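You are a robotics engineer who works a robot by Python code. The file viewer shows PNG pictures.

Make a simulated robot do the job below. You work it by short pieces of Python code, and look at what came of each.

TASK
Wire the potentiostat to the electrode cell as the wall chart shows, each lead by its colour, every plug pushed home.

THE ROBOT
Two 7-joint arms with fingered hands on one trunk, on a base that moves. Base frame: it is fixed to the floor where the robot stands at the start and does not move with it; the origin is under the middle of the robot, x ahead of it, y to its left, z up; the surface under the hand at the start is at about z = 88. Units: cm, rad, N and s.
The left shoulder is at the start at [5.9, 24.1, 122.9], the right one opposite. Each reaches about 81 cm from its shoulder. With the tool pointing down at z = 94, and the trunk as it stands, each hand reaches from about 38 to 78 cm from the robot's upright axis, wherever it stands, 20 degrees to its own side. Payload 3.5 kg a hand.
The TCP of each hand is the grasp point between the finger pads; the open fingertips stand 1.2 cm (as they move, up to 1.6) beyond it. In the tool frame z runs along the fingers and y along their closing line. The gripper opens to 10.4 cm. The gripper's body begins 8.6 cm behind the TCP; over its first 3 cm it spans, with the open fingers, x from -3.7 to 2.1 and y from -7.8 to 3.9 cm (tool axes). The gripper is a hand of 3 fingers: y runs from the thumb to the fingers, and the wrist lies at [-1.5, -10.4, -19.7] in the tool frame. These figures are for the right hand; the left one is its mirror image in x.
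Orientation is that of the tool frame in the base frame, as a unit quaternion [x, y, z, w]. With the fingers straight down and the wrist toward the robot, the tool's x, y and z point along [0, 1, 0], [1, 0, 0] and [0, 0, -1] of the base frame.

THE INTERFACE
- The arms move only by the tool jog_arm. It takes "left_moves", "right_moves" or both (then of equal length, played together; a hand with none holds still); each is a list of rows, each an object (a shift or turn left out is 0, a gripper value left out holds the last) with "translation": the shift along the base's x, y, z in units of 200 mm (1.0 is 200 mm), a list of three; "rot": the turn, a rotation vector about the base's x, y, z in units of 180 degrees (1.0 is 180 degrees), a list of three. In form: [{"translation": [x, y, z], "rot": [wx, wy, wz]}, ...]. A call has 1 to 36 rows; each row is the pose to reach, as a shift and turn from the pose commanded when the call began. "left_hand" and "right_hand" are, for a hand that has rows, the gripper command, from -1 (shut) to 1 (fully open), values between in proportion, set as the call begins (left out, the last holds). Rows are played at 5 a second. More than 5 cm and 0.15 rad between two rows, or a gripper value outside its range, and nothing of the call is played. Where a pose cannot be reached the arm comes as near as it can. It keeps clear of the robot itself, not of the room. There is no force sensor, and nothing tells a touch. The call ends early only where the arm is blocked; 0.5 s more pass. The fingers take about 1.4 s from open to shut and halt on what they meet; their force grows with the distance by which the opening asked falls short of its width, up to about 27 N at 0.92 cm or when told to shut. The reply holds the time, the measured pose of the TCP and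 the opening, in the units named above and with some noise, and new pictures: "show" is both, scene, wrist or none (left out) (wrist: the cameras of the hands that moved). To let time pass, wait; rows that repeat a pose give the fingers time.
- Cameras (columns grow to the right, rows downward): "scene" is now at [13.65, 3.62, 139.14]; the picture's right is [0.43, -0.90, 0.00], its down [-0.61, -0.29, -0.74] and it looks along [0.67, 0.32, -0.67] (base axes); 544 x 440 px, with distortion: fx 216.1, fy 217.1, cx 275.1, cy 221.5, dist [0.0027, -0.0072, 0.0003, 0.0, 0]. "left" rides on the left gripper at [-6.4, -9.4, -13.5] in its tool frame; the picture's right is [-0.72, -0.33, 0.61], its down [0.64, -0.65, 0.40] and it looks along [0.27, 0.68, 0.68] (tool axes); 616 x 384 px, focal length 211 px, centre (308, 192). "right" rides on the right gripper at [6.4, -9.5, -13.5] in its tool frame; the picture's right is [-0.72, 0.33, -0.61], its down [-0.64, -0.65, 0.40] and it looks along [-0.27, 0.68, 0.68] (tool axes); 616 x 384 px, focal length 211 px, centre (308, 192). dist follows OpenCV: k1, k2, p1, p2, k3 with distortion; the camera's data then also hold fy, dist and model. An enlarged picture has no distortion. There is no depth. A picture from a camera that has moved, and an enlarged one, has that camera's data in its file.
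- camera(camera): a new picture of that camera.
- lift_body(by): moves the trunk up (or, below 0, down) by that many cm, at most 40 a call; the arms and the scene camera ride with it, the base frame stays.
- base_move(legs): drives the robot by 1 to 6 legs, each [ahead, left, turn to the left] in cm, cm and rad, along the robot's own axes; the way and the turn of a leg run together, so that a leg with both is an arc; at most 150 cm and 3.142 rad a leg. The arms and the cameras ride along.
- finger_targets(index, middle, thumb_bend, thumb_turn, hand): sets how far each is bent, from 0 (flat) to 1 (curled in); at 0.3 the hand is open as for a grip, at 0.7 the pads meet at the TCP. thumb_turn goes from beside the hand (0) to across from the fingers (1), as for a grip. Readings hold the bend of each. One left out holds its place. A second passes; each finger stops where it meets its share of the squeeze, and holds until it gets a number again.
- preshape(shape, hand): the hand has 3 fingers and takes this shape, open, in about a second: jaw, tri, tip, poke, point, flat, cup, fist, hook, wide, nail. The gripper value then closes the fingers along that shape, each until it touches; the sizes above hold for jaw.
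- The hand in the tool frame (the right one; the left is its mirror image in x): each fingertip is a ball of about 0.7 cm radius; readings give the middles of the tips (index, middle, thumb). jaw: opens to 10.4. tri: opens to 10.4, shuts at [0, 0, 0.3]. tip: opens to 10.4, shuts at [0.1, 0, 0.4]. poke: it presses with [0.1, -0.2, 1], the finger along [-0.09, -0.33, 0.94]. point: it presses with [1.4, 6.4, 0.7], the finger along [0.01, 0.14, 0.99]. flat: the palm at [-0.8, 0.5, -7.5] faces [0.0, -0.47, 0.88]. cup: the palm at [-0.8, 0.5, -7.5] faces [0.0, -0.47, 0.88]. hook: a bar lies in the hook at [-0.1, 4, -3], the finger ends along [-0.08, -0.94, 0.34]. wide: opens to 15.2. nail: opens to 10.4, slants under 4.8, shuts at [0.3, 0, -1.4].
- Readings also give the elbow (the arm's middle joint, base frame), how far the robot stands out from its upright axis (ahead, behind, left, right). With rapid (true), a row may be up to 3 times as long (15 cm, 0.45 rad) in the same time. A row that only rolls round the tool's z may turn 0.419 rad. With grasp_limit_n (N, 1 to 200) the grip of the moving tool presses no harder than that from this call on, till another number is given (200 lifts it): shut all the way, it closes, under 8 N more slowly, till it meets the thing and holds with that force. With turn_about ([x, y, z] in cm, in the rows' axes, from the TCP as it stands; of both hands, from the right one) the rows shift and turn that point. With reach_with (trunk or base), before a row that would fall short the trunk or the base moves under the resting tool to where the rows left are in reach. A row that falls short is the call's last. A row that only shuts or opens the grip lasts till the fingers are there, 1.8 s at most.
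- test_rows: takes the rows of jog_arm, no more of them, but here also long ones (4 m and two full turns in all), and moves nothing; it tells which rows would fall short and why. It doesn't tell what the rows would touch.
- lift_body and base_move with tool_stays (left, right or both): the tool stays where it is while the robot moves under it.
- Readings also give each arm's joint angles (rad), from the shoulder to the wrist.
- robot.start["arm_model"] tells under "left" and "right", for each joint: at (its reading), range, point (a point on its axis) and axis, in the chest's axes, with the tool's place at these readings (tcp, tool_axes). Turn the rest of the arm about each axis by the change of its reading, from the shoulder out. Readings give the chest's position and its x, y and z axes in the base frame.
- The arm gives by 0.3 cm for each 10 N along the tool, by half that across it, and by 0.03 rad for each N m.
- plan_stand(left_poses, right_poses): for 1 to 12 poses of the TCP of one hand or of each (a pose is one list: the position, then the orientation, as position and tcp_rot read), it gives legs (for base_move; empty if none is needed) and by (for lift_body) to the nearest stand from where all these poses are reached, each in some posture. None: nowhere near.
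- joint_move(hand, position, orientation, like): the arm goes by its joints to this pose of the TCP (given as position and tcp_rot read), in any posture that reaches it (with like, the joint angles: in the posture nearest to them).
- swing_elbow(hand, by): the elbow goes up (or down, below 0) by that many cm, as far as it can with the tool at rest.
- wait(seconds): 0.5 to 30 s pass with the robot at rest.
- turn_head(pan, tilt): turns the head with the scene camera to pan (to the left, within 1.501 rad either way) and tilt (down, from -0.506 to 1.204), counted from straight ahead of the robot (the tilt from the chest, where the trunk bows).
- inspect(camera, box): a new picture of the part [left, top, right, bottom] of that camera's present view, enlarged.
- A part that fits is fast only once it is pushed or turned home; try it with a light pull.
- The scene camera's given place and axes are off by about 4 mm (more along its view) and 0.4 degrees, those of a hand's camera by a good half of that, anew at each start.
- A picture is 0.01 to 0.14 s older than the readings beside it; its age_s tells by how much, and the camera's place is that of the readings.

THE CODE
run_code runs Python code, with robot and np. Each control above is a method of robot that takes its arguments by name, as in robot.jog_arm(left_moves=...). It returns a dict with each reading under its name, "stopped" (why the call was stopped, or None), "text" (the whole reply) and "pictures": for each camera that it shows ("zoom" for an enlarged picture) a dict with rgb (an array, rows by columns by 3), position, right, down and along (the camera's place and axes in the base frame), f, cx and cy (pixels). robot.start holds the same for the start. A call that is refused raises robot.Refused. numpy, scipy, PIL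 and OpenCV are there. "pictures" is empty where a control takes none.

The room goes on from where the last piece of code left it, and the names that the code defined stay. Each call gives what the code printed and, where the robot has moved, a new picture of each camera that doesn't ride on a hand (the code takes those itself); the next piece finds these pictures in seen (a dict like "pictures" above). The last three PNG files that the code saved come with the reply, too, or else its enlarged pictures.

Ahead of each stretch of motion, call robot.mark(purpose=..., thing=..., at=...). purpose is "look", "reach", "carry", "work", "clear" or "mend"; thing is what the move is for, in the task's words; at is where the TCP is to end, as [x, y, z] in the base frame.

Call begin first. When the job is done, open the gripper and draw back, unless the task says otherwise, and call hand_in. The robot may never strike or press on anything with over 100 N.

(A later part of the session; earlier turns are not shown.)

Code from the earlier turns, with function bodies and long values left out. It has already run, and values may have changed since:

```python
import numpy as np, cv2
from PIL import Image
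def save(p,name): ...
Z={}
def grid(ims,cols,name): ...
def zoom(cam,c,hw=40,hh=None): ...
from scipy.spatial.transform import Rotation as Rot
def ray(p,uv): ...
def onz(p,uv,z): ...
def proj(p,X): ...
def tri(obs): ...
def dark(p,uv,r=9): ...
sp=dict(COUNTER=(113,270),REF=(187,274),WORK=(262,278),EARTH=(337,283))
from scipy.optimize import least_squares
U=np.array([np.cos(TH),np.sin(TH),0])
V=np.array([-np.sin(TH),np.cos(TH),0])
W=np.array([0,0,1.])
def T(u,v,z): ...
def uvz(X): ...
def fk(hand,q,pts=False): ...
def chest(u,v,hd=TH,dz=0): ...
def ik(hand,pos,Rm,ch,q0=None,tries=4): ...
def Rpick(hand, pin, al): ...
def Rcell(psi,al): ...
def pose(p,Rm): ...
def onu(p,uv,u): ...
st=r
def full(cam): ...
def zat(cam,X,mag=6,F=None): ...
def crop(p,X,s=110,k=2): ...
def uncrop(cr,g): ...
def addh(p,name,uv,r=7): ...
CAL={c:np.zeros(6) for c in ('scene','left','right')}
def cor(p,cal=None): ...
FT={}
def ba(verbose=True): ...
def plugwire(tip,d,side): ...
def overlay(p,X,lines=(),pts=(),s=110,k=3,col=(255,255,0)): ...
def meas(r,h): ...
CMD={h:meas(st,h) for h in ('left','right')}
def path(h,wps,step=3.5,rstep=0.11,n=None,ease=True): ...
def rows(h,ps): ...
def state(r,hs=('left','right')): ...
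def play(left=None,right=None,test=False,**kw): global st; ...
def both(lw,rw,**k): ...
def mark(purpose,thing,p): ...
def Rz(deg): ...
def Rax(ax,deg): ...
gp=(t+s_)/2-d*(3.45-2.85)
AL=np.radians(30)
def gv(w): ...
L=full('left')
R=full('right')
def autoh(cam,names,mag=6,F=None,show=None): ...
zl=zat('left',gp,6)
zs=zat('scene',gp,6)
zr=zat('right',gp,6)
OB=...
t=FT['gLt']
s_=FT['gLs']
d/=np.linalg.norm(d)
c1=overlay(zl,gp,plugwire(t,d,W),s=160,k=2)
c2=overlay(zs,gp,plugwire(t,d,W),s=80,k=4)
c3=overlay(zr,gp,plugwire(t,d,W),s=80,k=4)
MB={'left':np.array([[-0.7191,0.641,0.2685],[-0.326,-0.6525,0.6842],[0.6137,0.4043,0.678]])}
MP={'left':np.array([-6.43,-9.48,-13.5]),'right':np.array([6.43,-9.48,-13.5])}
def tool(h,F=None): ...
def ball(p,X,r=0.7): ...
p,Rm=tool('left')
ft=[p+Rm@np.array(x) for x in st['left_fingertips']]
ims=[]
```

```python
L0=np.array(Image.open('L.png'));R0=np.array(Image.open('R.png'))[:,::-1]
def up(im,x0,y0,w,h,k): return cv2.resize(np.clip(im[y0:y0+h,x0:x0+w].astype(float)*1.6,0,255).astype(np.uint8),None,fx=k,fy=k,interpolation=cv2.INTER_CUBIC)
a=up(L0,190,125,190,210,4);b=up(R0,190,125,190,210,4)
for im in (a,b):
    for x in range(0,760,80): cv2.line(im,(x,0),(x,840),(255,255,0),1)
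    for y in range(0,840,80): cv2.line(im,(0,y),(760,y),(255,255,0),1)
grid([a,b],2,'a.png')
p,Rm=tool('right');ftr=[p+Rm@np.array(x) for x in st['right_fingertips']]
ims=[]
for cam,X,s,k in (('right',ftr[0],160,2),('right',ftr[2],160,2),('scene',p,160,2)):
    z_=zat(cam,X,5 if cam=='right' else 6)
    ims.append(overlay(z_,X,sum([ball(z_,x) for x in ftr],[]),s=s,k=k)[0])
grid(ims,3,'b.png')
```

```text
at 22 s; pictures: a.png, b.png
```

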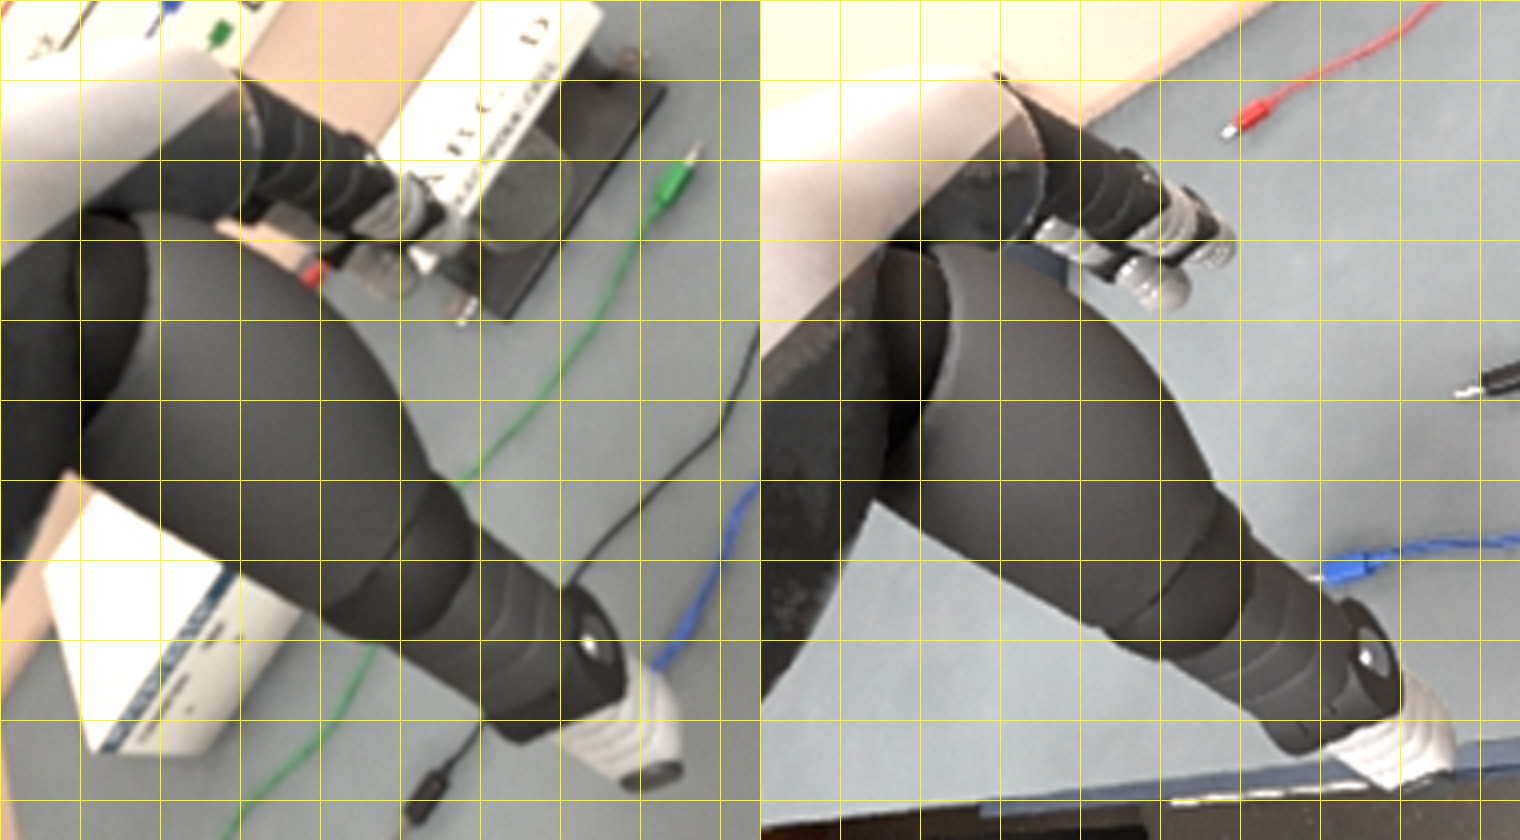

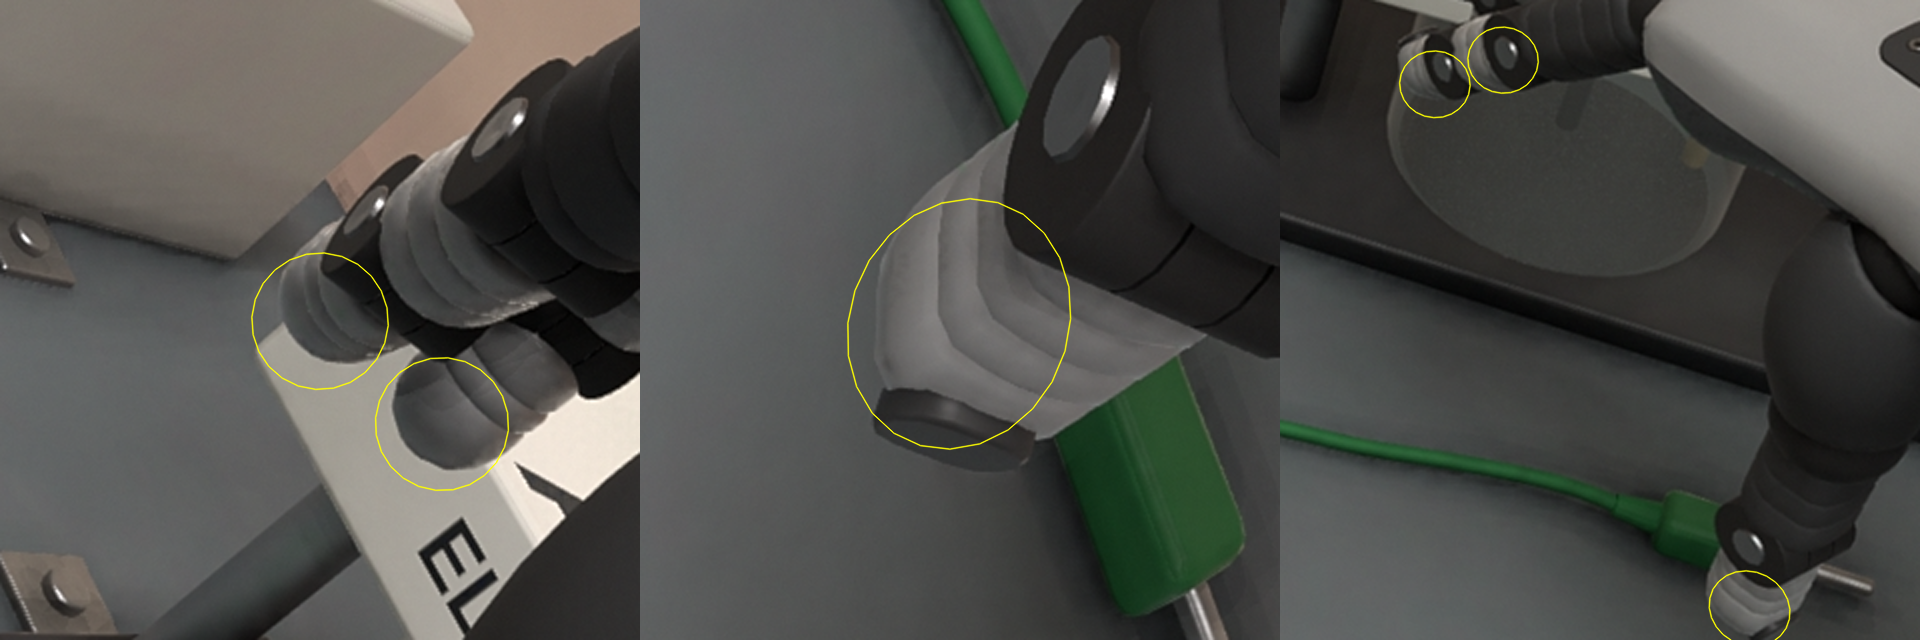

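```python
PC={'left':np.array([-0.04,-0.06,0.42]),'right':np.array([0.04,-0.06,0.42])}
d=V*np.cos(0.01)-U*np.sin(0.01)
s_=FT['gLs'].copy();gp=s_+d*(5.7-3.35);gp[2]=89.05
Rg=Rpick('left',d,AL)
p,Rm=tool('left');err=p-CMD['left'][0]
tg_=gp-Rg@PC['left']-err*np.array([1,1,0])
print(uvz(gp),uvz(tg_))
r=play(left=path('left',[(tg_,Rg)],step=1.4))
def look3(h,X,name='a.png',lines=(),ss=(160,80,110),mags=(4,6,6)):
    o='right' if h=='left' else 'left';ims=[];out={}
    for cam,s,m in zip((h,'scene',o),ss,mags):
        z_=zat(cam,X,m);c=overlay(z_,X,lines,s=s,k=320/s);ims.append(c[0]);out[cam]=(z_,c)
    grid(ims,3,name);return out
p,Rm=tool('left');print(uvz(p),uvz(p-CMD['left'][0]),np.degrees(Rot.from_matrix(Rm@CMD['left'][1].T).as_rotvec()))
o=look3('left',gp)
```

```text
[69.18 79.69 89.05] [69.16 79.7  89.43]
left uvz [69.16 79.65 89.35] err [ 0.   -0.05 -0.08] rot err deg [-0.16  0.28 -0.01] w 2.63 tips [[-0.02, 1.87, 0.46], [0.9, -0.26, -4.75], [-0.07, -2.0, 0.39]] q [0.712, 0.922, -0.442, 1.159, 0.518, -0.909, -0.084] elbow [ 31.56  66.53 108.47]
stopped None chest [ 16.01  19.22 123.21]
[69.25 79.44 89.52] [ 0.09 -0.27  0.08] [-0.16  0.21 -0.  ]
at 24 s; pictures: scene, a.png
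```

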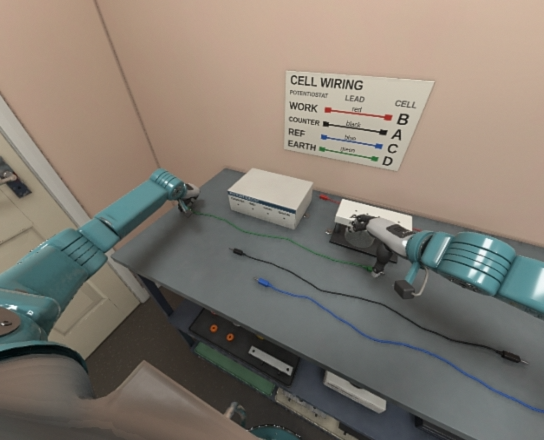

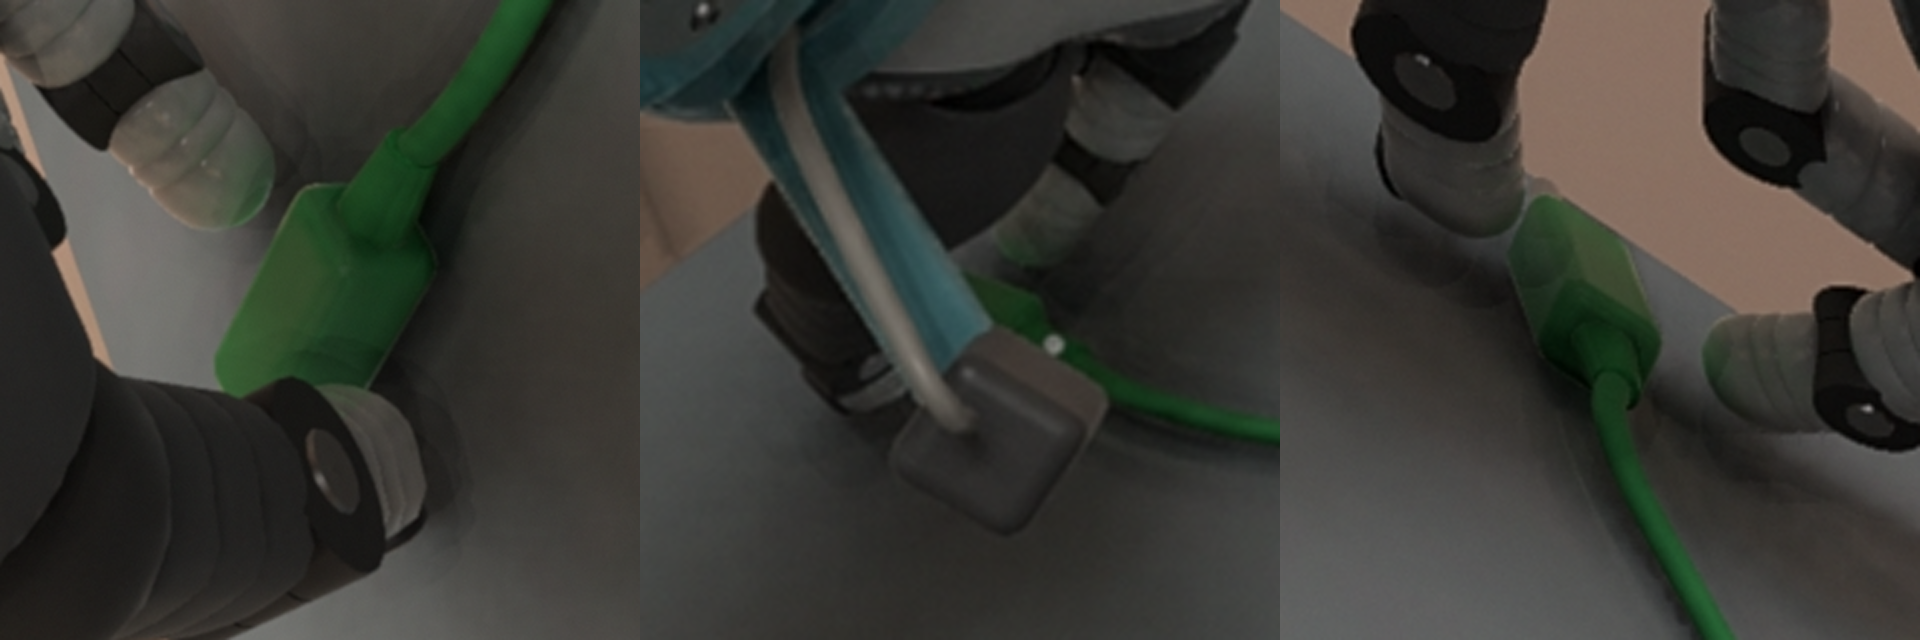

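```python
r=play(left=[(CMD['left'][0]-W*0.25+V*0.1,Rg)])
for i in range(3):
    p,Rm=tool('left');print(uvz(p),uvz(p-CMD['left'][0]),np.degrees(Rot.from_matrix(Rm@CMD['left'][1].T).as_rotvec()))
o=look3('left',gp)
```

```text
left uvz [69.28 79.59 89.24] err [ 0.12 -0.21  0.06] rot err deg [-0.13  0.13 -0.05] w 2.63 tips [[-0.02, 1.87, 0.46], [0.9, -0.26, -4.75], [-0.07, -2.0, 0.39]] q [0.712, 0.916, -0.443, 1.148, 0.515, -0.902, -0.086] elbow [ 31.3   66.66 108.4 ]
stopped None chest [ 16.    19.24 123.21]
[69.33 79.61 89.34] [ 0.17 -0.2   0.16] [-0.14  0.18 -0.05]
[69.33 79.61 89.34] [ 0.17 -0.2   0.16] [-0.14  0.18 -0.05]
[69.33 79.61 89.34] [ 0.17 -0.2   0.16] [-0.14  0.18 -0.05]
at 24 s; pictures: scene, a.png
```

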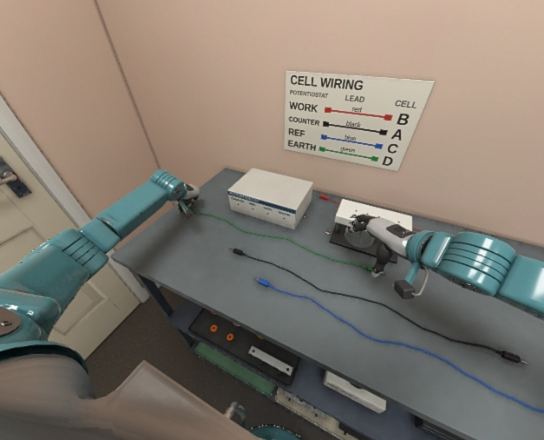

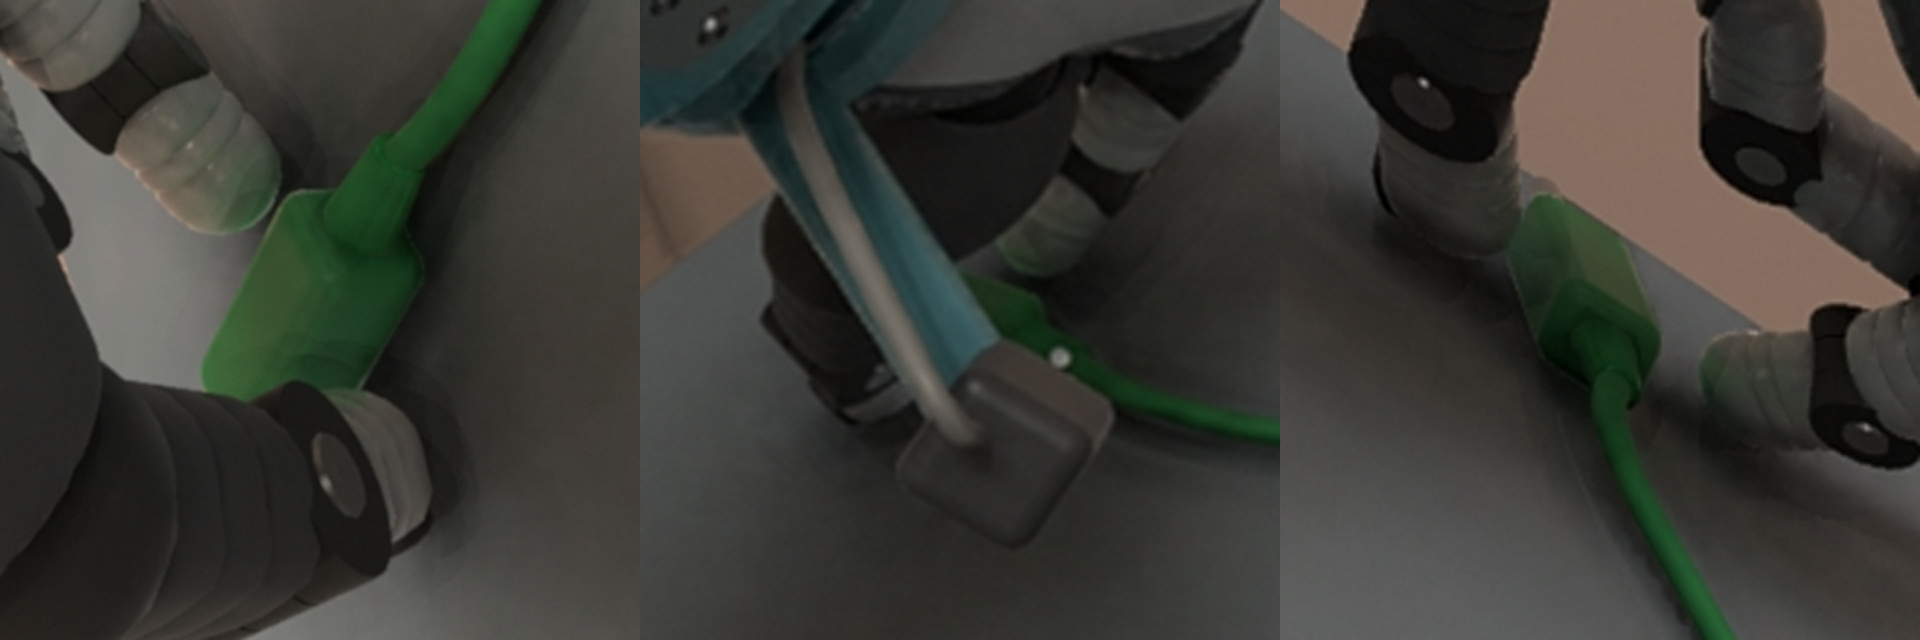

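```python
r=play(left=[CMD['left']],left_hand=-1)
print(r['left_bend'])
p,Rm=tool('left');print(uvz(p),uvz(p-CMD['left'][0]),np.degrees(Rot.from_matrix(Rm@CMD['left'][1].T).as_rotvec()))
o=look3('left',gp)
```

```text
left uvz [69.27 79.62 89.24] err [ 0.11 -0.18  0.06] rot err deg [-0.13  0.13 -0.05] w 1.11 tips [[-0.05, 0.92, 0.39], [0.92, -0.25, -4.98], [0.0, -1.06, 0.18]] q [0.712, 0.916, -0.443, 1.15, 0.517, -0.902, -0.086] elbow [ 31.3   66.66 108.4 ]
stopped None chest [ 16.    19.24 123.21]
[0.68, 0.94, 0.66, 1.0]
[69.31 79.63 89.35] [ 0.15 -0.18  0.17] [-0.15  0.2  -0.03]
at 26 s; pictures: scene, a.png
```

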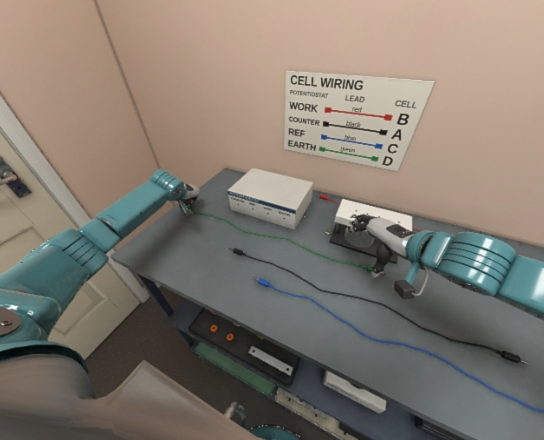

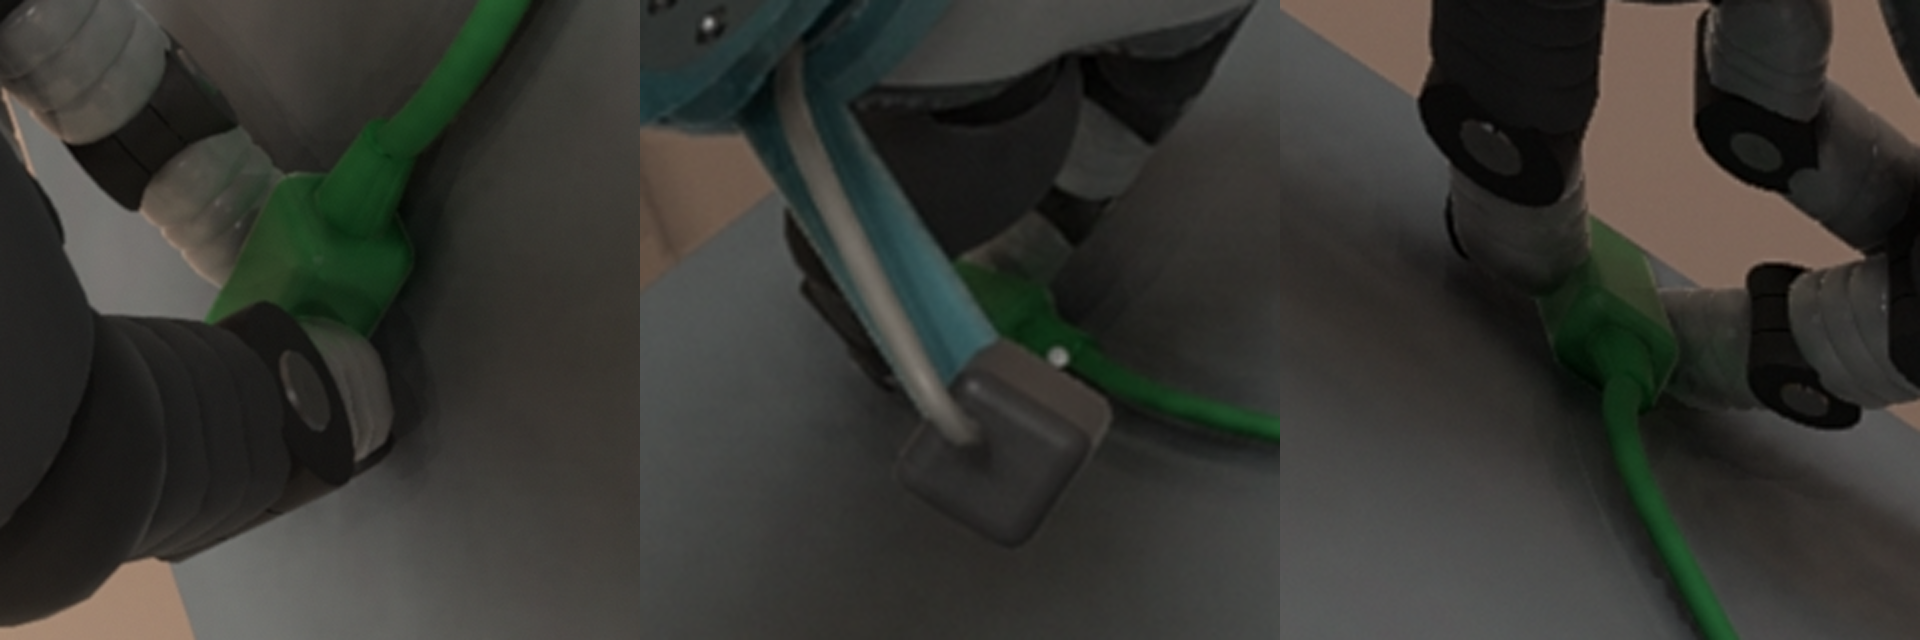

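```python
mark('carry','green lead, left plug to EARTH',FT['EARTH']-U*2)
p0=CMD['left'][0]
own0=o['left']
r=play(left=path('left',[(p0+W*3-V*0.5,Rg),(T(68.5,70,98),Rg),(T(68,54,100),Rz(-5)@Rg)],step=3.0))
p,Rm=tool('left')
NOM={'left':(np.array([-0.03,-0.07,0.4])+3.4*np.array([np.cos(AL),0,np.sin(AL)]),np.array([np.cos(AL),0,np.sin(AL)]))}
tip=p+Rm@NOM['left'][0];dd=Rm@NOM['left'][1]
o=look3('left',tip-2.6*dd,lines=plugwire(tip,dd,Rm[:,1]))
```

```text
left uvz [68.14 54.02 99.98] err [ 0.14  0.02 -0.02] rot err deg [-0.15  0.21  0.23] w 0.88 tips [[-0.09, 1.05, 0.3], [0.87, -0.29, -5.82], [0.11, -1.02, 0.29]] q [0.864, 0.712, -0.611, 1.857, 0.297, -1.665, 0.265] elbow [ 36.39  61.62 106.99]
stopped None chest [ 16.    19.24 123.22]
at 28 s; pictures: scene, a.png
```

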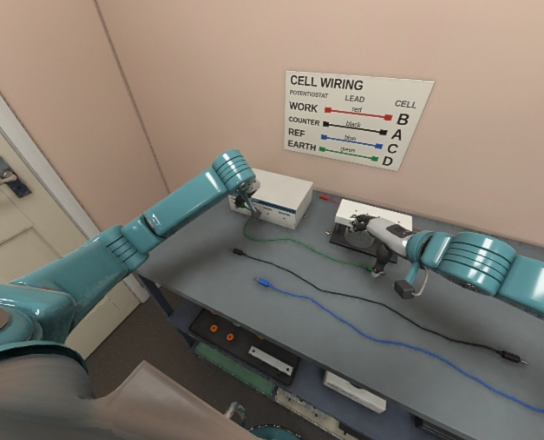

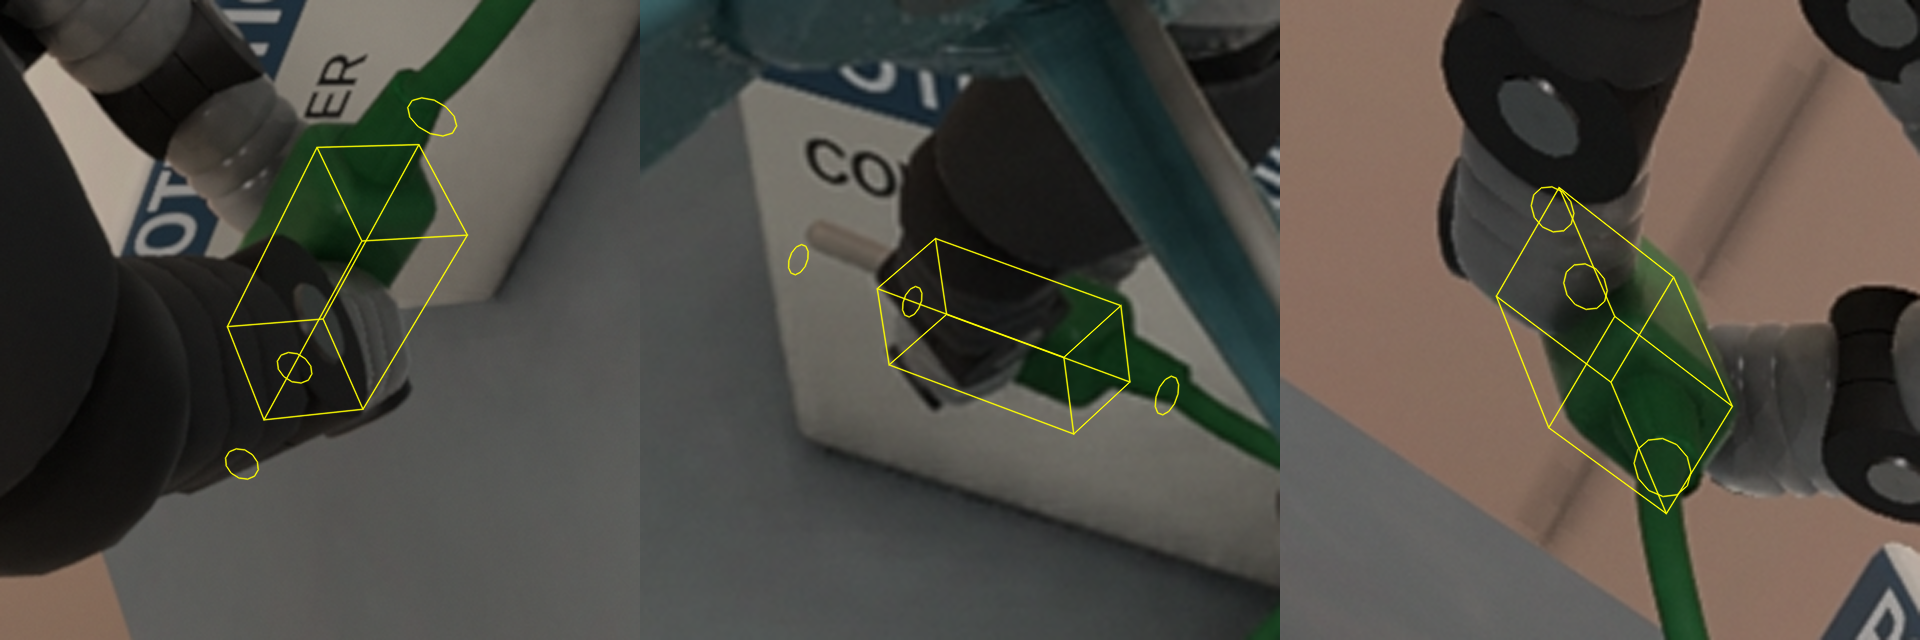

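```python
LEN=5.7
def fitplug(h,obs,x0=None,wprior=1.0):
    # obs: (picture, tool pose, kind, uv); kind 't' tip, 's' relief end, 'a' any point on the axis line, number: distance from the tip
    t0,d0=x0 or NOM[h];e1=np.cross(d0,[0,1,0]);e1/=np.linalg.norm(e1);e2=np.cross(d0,e1)
    def mk(x):
        d=d0+x[3]*e1+x[4]*e2;d/=np.linalg.norm(d);c=t0-3.4*d0+x[:3];return c+3.4*d,d
    qs=[cor(o[0]) for o in obs]
    def res(x):
        t,d=mk(x);out=[]
        for q,(p,(tp_,tR),k,uv) in zip(qs,obs):
            if k=='a':
                a=proj(q,tp_+tR@t);b=proj(q,tp_+tR@(t-3*d));n=np.array([-(b-a)[1],(b-a)[0]]);n/=np.linalg.norm(n)
                sc=((tp_+tR@t-q['position'])@q['along'])/q['f'];out.append(np.array([(uv-a)@n*sc]))
            else:
                X=tp_+tR@(t-d*{'t':0,'s':LEN}.get(k,k));sc=((X-q['position'])@q['along'])/q['f'];out.append((proj(q,X)-uv)*sc)
        return out
    f=lambda x:np.r_[np.concatenate(res(x))/0.03,wprior*x[:3]/0.4,wprior*x[3:]/0.2]
    r=least_squares(f,np.zeros(5));t,d=mk(r.x)
    print('tip',t,'dir',np.round(d,3).tolist(),'pitch',np.degrees(np.arctan2(d[2],abs(d[0]))).round(1),'yaw',np.degrees(np.arcsin(d[1])).round(1),'res',[np.round(e,2).tolist() for e in res(r.x)])
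    return t,d
tl=(p,Rm)
IH=[(o['scene'][0],tl,'t',uncrop(o['scene'][1],(176,234))),(o['scene'][0],tl,'s',uncrop(o['scene'][1],(543,377))),(o['left'][0],tl,'s',uncrop(o['left'][1],(421,88))),(o['right'][0],tl,'s',uncrop(o['right'][1],(392,470)))]
ih=fitplug('left',IH)
tip=p+Rm@ih[0];dd=Rm@ih[1]
o=look3('left',tip-2.6*dd,lines=plugwire(tip,dd,Rm[:,1]))
a=robot.inspect(camera='scene',box=[200,170,340,300])['pictures']['zoom'];R=full('right');grid([a['rgb'],R['rgb']],2,'b.png')
```

```text
tip [2.92 0.11 1.69] dir [0.882, 0.016, 0.471] pitch 28.1 yaw 0.9 res [[0.0, 0.0], [0.0, 0.1], [-0.0, 0.07], [0.13, -0.02]]
at 28 s; pictures: a.png, b.png
```

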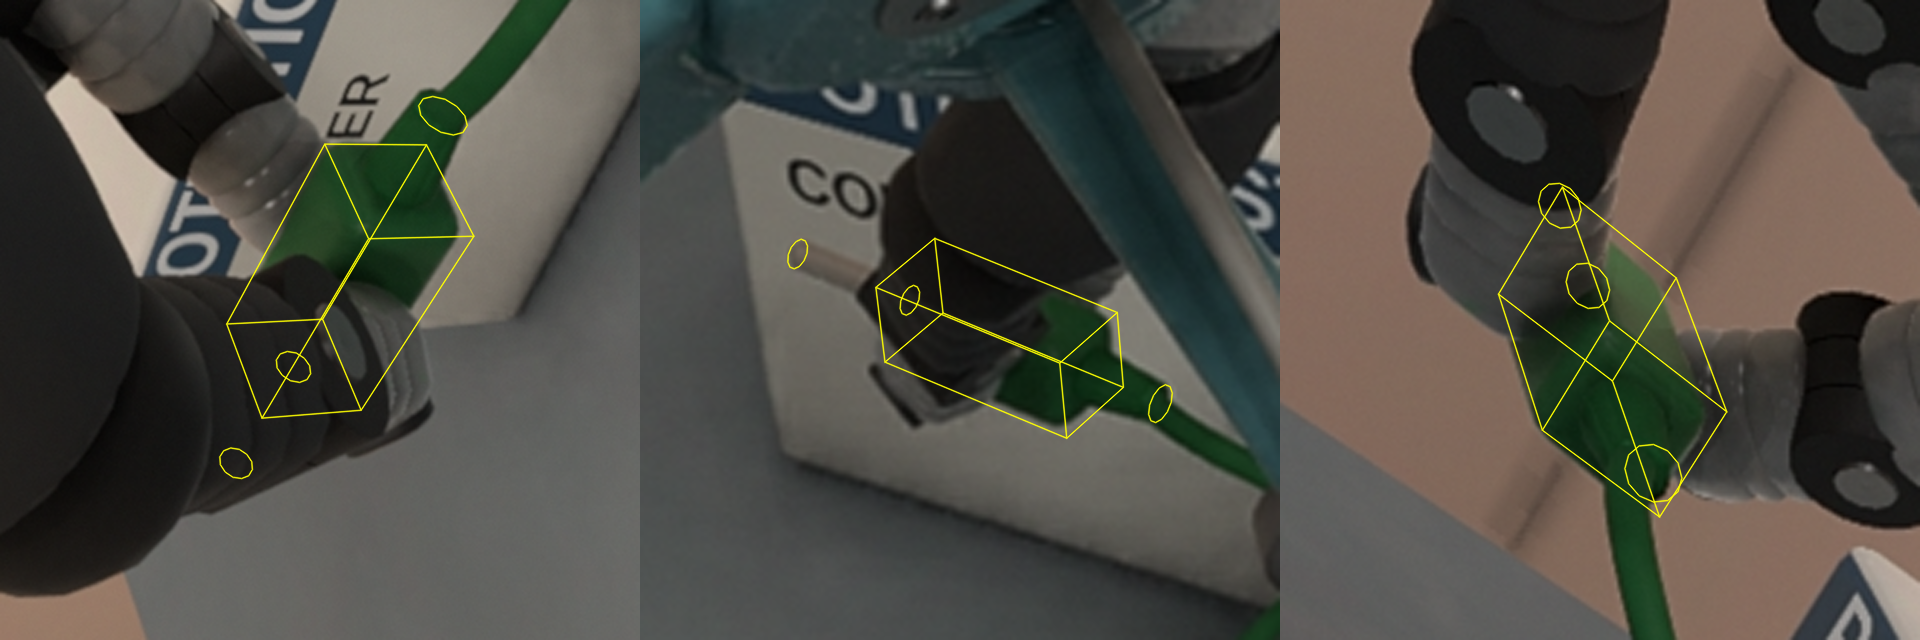

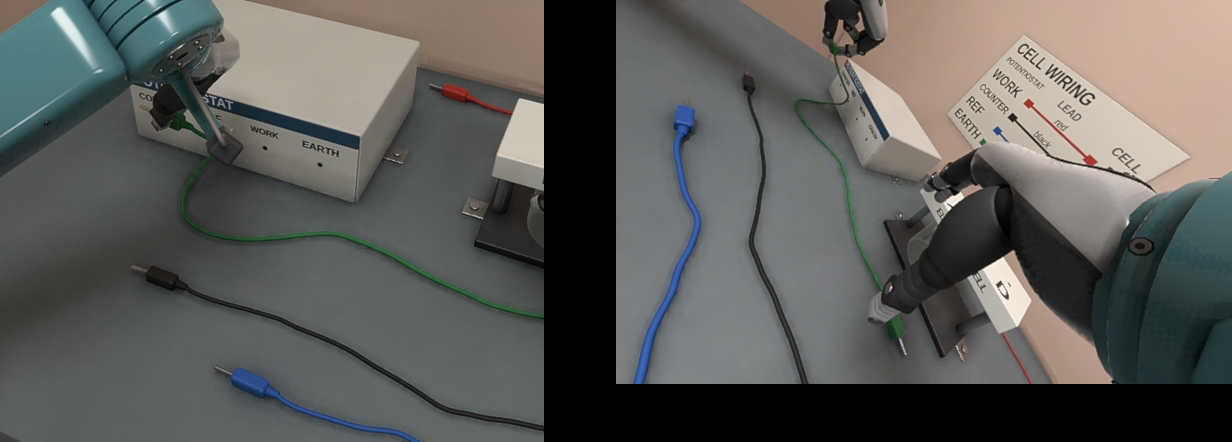

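```python
for ob in IH[1:]: OB.append((ob[0],'tmp1',ob[3],1.0))
Lf=full('left')
for k in sp: print(k,proj(cor(Lf),FT[k]))
oo=autoh('left',['REF'],mag=4,F=Lf)
save(oo[0][0],'a.png')
```

```text
Traceback (most recent call last):
  File "code25", line 4, in <module>
    for k in sp: print(k,proj(cor(Lf),FT[k]))
                              ~~~^^^^
  File "code11", line 26, in cor
    c=(cal or CAL)[p['cam']]
                   ~^^^^^^^
KeyError: 'cam'
at 28 s; pictures: none, as the robot has not moved
```

```python
def full(cam):
    p=robot.camera(camera=cam)['pictures'][cam];p['cam']=cam;return p
Lf=full('left')
for k in sp: print(k,proj(cor(Lf),FT[k]))
oo=autoh('left',['COUNTER','REF','WORK'],mag=4,F=Lf)
grid([Lf['rgb']]+[x[0]['rgb'] for x in oo],2,'a.png')
```

```text
COUNTER [328.7  221.35]
REF [344.67 187.23]
WORK [364.9  144.13]
EARTH [391.23  88.11]
left COUNTER pred [318.8  189.39] found [-6.6   4.91]
left REF pred [318.69 188.92] found [-0.71 -3.54]
left WORK pred [319.58 184.51] found [-0.2  -6.04]
at 28 s; pictures: a.png
```

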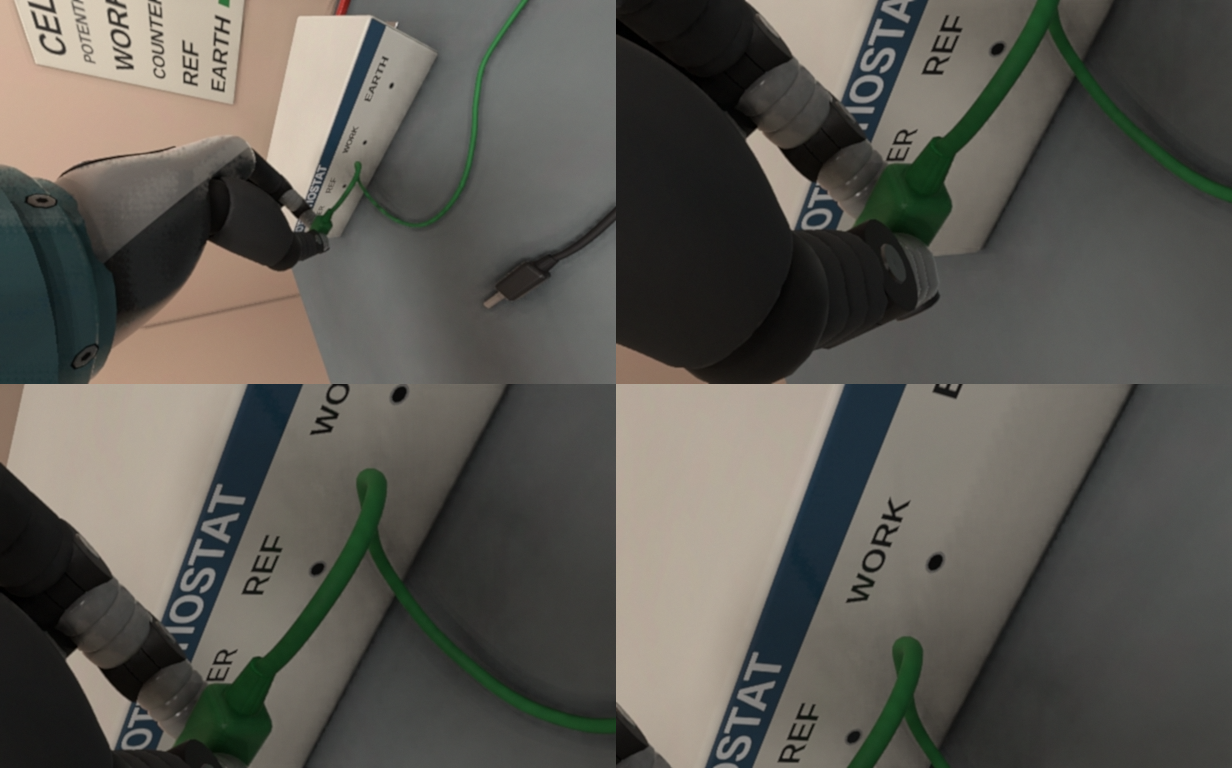

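```python
OB+=oo[1:]+autoh('left',['EARTH'],mag=4,F=Lf)
ba(False);print({c:(CAL[c][:3].round(2).tolist(),np.degrees(CAL[c][3:]).round(2).tolist()) for c in CAL})
def rep(names):
    for n in names: print(n,uvz(FT[n]),[round(float(np.linalg.norm(proj(cor(o[0]),FT[n])-o[2])),1) for o in OB if o[1]==n])
rep(list(sp)+['tmp1','kLt','kLs','gLs'])
ih=fitplug('left',IH)
def Ralign(d,axis,yref):
    # tool rotation that lays tool direction d on 'axis', tool y as near yref as can be
    y=np.array([0,1.,0]);y=y-d*(y@d);y/=np.linalg.norm(y);yr=yref-axis*(yref@axis);yr/=np.linalg.norm(yr)
    return np.c_[axis,yr,np.cross(axis,yr)]@np.c_[d,y,np.cross(d,y)].T
Ri=Ralign(ih[1],U,-V)
so=FT['EARTH']-U*1.2-Ri@ih[0]
print(uvz(so))
ps=path('left',[(T(68.5,46,96.5),Rz(35)@Ri),(so,Ri)],step=3.0)
play(left=ps,test=True)
```

```text
left EARTH pred [324.93 180.45] found [ 1.16 -9.56]
{'scene': ([0.26, -0.18, -0.46], [0.25, -0.07, 0.07]), 'left': ([0.13, 0.41, 0.41], [0.07, -0.44, -0.2]), 'right': ([0.26, -0.11, 0.1], [0.19, -0.1, 0.1])}
COUNTER [76.16 60.94 92.  ] [0.1, 0.7, 0.4, 0.3, 0.3]
REF [76.18 54.96 92.  ] [0.2, 1.0, 0.6, 0.3, 0.4, 0.3, 0.8]
WORK [76.18 48.93 92.01] [0.1, 0.5, 0.3, 0.5, 0.2, 0.4]
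EARTH [76.15 42.89 92.01] [0.3, 0.3, 1.0, 0.8, 0.3, 0.9]
tmp1 [67.86 51.73 99.57] [3.3, 0.2, 1.0]
kLt [59.51 54.19 88.76] [1.2, 0.6, 0.9]
kLs [59.64 48.53 88.6 ] [0.6, 0.4]
gLs [69.18 77.56 88.63] [1.9, 2.1, 0.9, 2.2]
tip [2.85 0.17 2.08] dir [0.878, 0.028, 0.477] pitch 28.5 yaw 1.6 res [[-0.0, -0.0], [-0.06, 0.11], [-0.04, -0.03], [0.07, -0.02]]
[71.45 42.96 92.48]
every row is in reach
left fingertips at the last pose, as now bent (base frame): [[53.0, 63.8, 92.1], [50.5, 64.3, 98.1], [52.3, 65.8, 92.3]]
at 28 s; pictures: scene, 182_zoom.png
```

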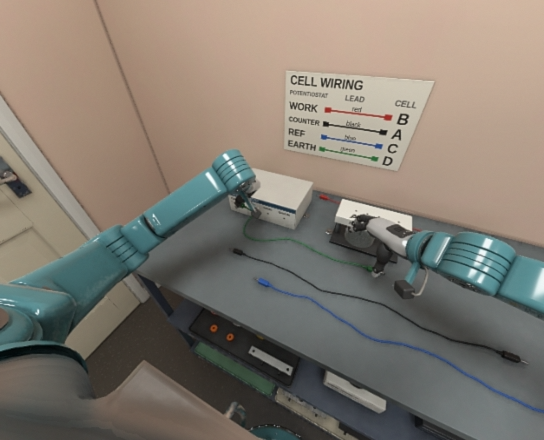

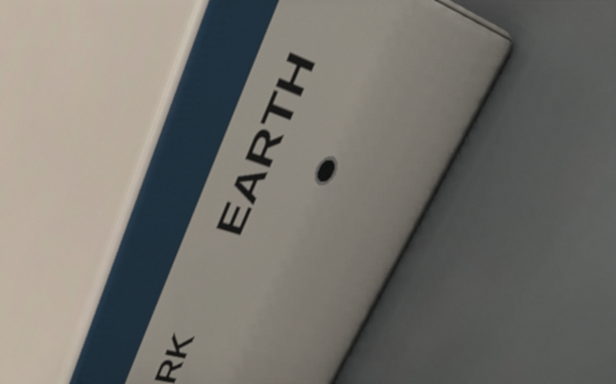

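```python
r=play(left=ps)
def check(h,hole,ih,name='a.png',ss=(160,80,110),mags=(4,6,6),lines=True,back=1.6):
    tl=tool(h);p,Rm=tl;tip=p+Rm@ih[0];dd=Rm@ih[1]
    print('tip-hole uvz',uvz(tip-FT[hole]),'dir uvz',np.round(uvz(dd),3).tolist(),'tool err',uvz(p-CMD[h][0]))
    o=look3(h,tip-back*dd,name,lines=(plugwire(tip,dd,Rm[:,1]) if lines else []),ss=ss,mags=mags)
    return o,tl
o,tl=check('left','EARTH',ih,ss=(190,90,160))
```

```text
left uvz [71.61 42.92 92.48] err [ 0.16 -0.05  0.  ] rot err deg [ 0.13 -0.09 -0.07] w 0.93 tips [[-0.09, 1.05, 0.3], [0.87, -0.29, -5.82], [-0.03, -0.95, 0.18]] q [0.894, 0.724, -0.698, 1.422, 1.428, -1.073, -1.398] elbow [ 36.75  62.14 107.36]
stopped None chest [ 16.02  19.22 123.22]
tip-hole uvz [-1.18 -0.    0.01] dir uvz [1.0, 0.0, 0.002] tool err [ 0.02 -0.01  0.  ]
at 32 s; pictures: scene, a.png
```

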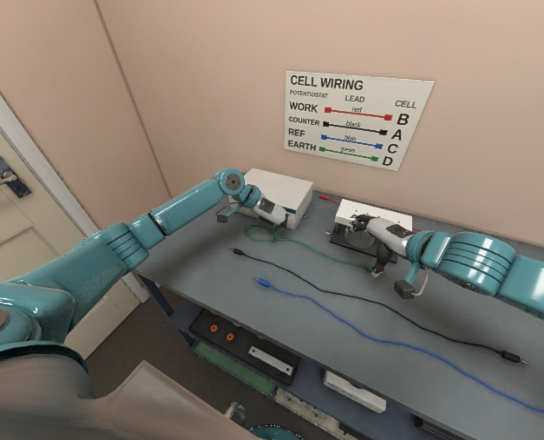

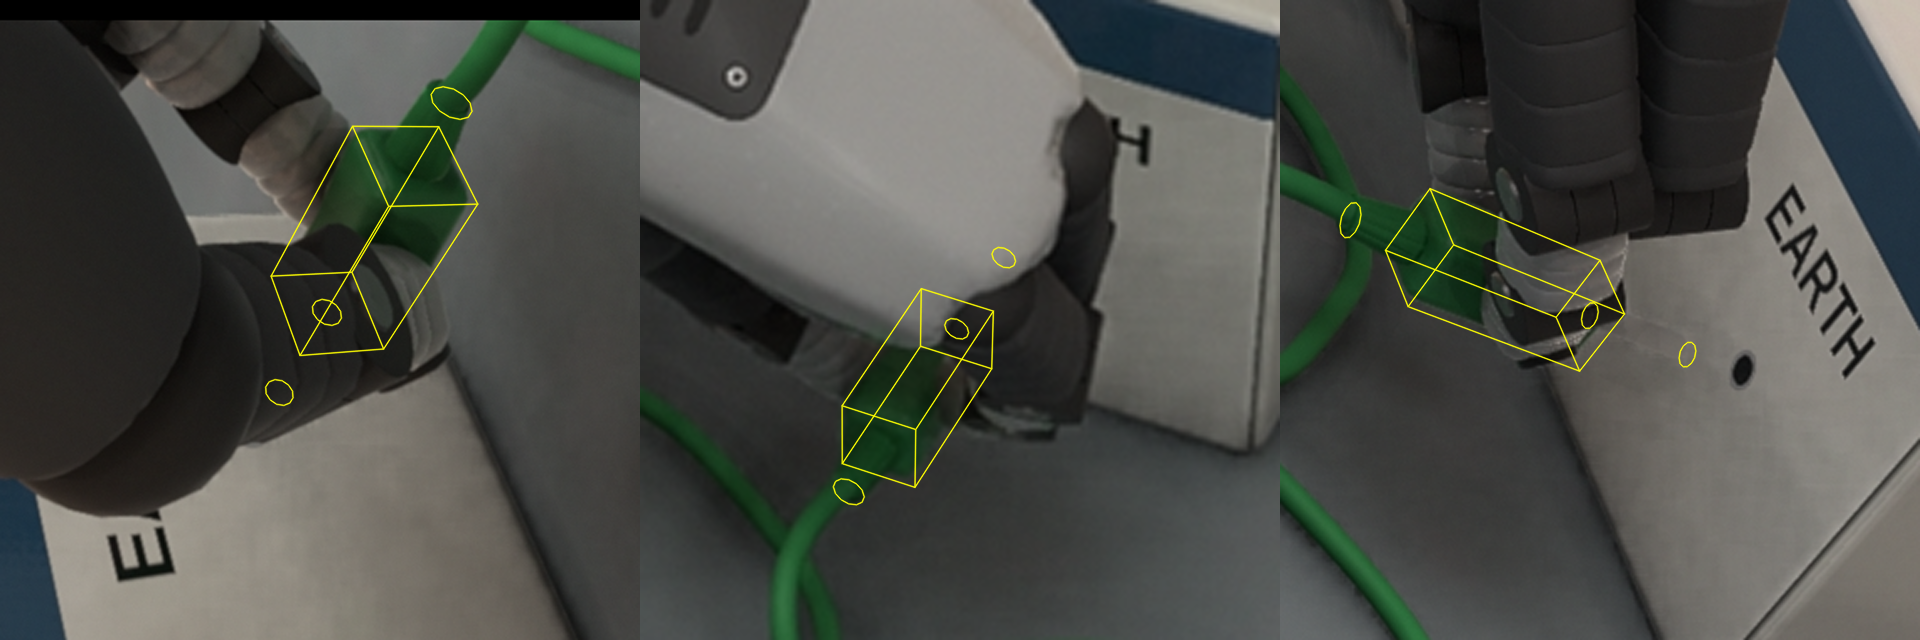

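```python
def avgz(cam,X,n=4,mag=6):
    F=full(cam);ps=[zat(cam,X,mag,F) for i in range(n)]
    q=dict(ps[0]);q['rgb']=np.mean([np.asarray(x['rgb'],float) for x in ps],axis=0);return q
def enh(p,X,s=60,k=8,lines=(),pts=(),lo=2,hi=98,ticks=True):
    q=cor(p);c=proj(q,X);x0=int(c[0])-s;y0=int(c[1])-s
    pad=cv2.copyMakeBorder(np.asarray(p['rgb'],np.float32),600,600,600,600,cv2.BORDER_REPLICATE)
    sub=pad[y0+600:y0+600+2*s,x0+600:x0+600+2*s]
    im=cv2.resize(sub,None,fx=k,fy=k,interpolation=cv2.INTER_CUBIC)
    cen=sub[s//2:s+s//2,s//2:s+s//2].mean(2);a,b=np.percentile(cen,[lo,hi]);m=0.25*(b-a)+4;a-=m;b+=m
    im=np.clip((im-a)/(b-a)*255,0,255).astype(np.uint8)
    g=lambda P:tuple(np.round(((proj(q,P)-[x0,y0])*k-0.5)*8).astype(int).tolist())
    for a,b in lines: cv2.line(im,g(a),g(b),(255,255,0),1,cv2.LINE_AA,3)
    for a in pts: cv2.circle(im,g(a),16,(255,0,255),-1,cv2.LINE_AA,3)
    return im,(x0,y0,k,2*s*k)
def pinwire(p,tip,d,L=1.8):
    q=cor(p);v=tip-q['position'];n=np.cross(v,d);n/=np.linalg.norm(n);t=np.cross(d,n)
    c=[tip+0.2*(n*np.cos(a)+t*np.sin(a)) for a in np.linspace(0,2*np.pi,17)]
    return [(tip+n*.2,tip+n*.2-d*L),(tip-n*.2,tip-n*.2-d*L)]+list(zip(c[:-1],c[1:]))
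tip=tl[0]+tl[1]@ih[0];dd=tl[1]@ih[1]
zr=avgz('right',tip)
e1=enh(zr,tip-0.2*dd,s=50,k=8,lo=15);e2=enh(zr,tip-0.2*dd,s=50,k=8,lo=15,lines=pinwire(zr,tip,dd),pts=[FT['EARTH']])
grid([e1[0],e2[0]],2,'a.png')
```

```text
at 32 s; pictures: a.png
```

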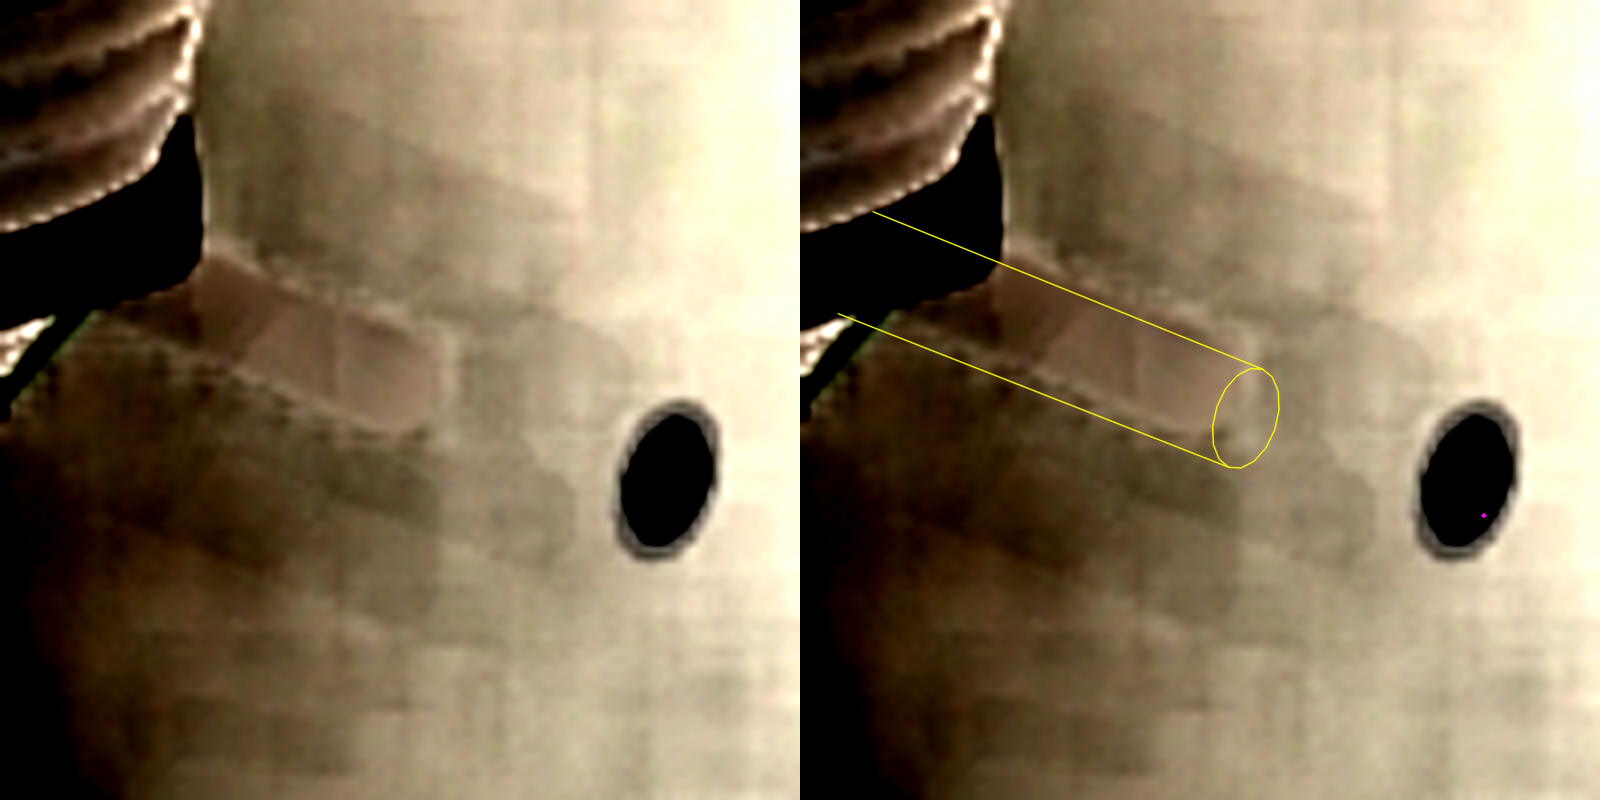

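```python
def anchor(p,name,rad=None):
    q=cor(p);c=proj(q,FT[name]);rad=rad or int(np.ceil(0.3*q['f']/((FT[name]-q['position'])@q['along'])*1.2))+3
    uv=dark(p,c-0.5,rad+3);uv=dark(p,uv,rad)+0.5
    p2=dict(p);p2['cx']=p['cx']+uv[0]-c[0];p2['cy']=p['cy']+uv[1]-c[1];print('anchor',name,uv-c);return p2
zr2=anchor(zr,'EARTH')
print(zr['position'],zr['along'].tolist(),[ (o_[0]['position'],o_[0]['along'].tolist()) for o_ in OB if o_[1]=='EARTH' and o_[0]['cam']=='right'])
IH2=[IH[0],IH[1],(zr2,tl,'t',uncrop(e1,(415,390))),(zr2,tl,'a',uncrop(e1,(215,307))),(o['left'][0],tl,'s',uncrop(o['left'][1],(447,96))),(anchor(o['right'][0],'EARTH'),tl,'s',uncrop(o['right'][1],(67,212)))]
ih2=fitplug('left',IH2)
print(uvz(tl[0]+tl[1]@ih2[0]-FT['EARTH']),uvz(tl[1]@ih2[1]))
```

```text
anchor EARTH [-2.11 -4.27]
[ 43.17  29.41 109.48] [0.6167, 0.6782, -0.3998] [(array([ 36.57,  45.08, 133.34]), [0.7337, -0.0218, -0.6792]), (array([ 43.29,  29.42, 109.5 ]), [0.6162, 0.6769, -0.4026])]
anchor EARTH [-2.1 -4.3]
tip [2.82 0.17 2.09] dir [0.872, 0.015, 0.49] pitch 29.3 yaw 0.8 res [[0.02, 0.03], [0.01, 0.03], [0.02, -0.01], [-0.01], [-0.02, 0.0], [0.02, 0.0]]
[-1.2  -0.01 -0.02] [ 1.    0.01 -0.01]
at 32 s; pictures: none, as the robot has not moved
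```

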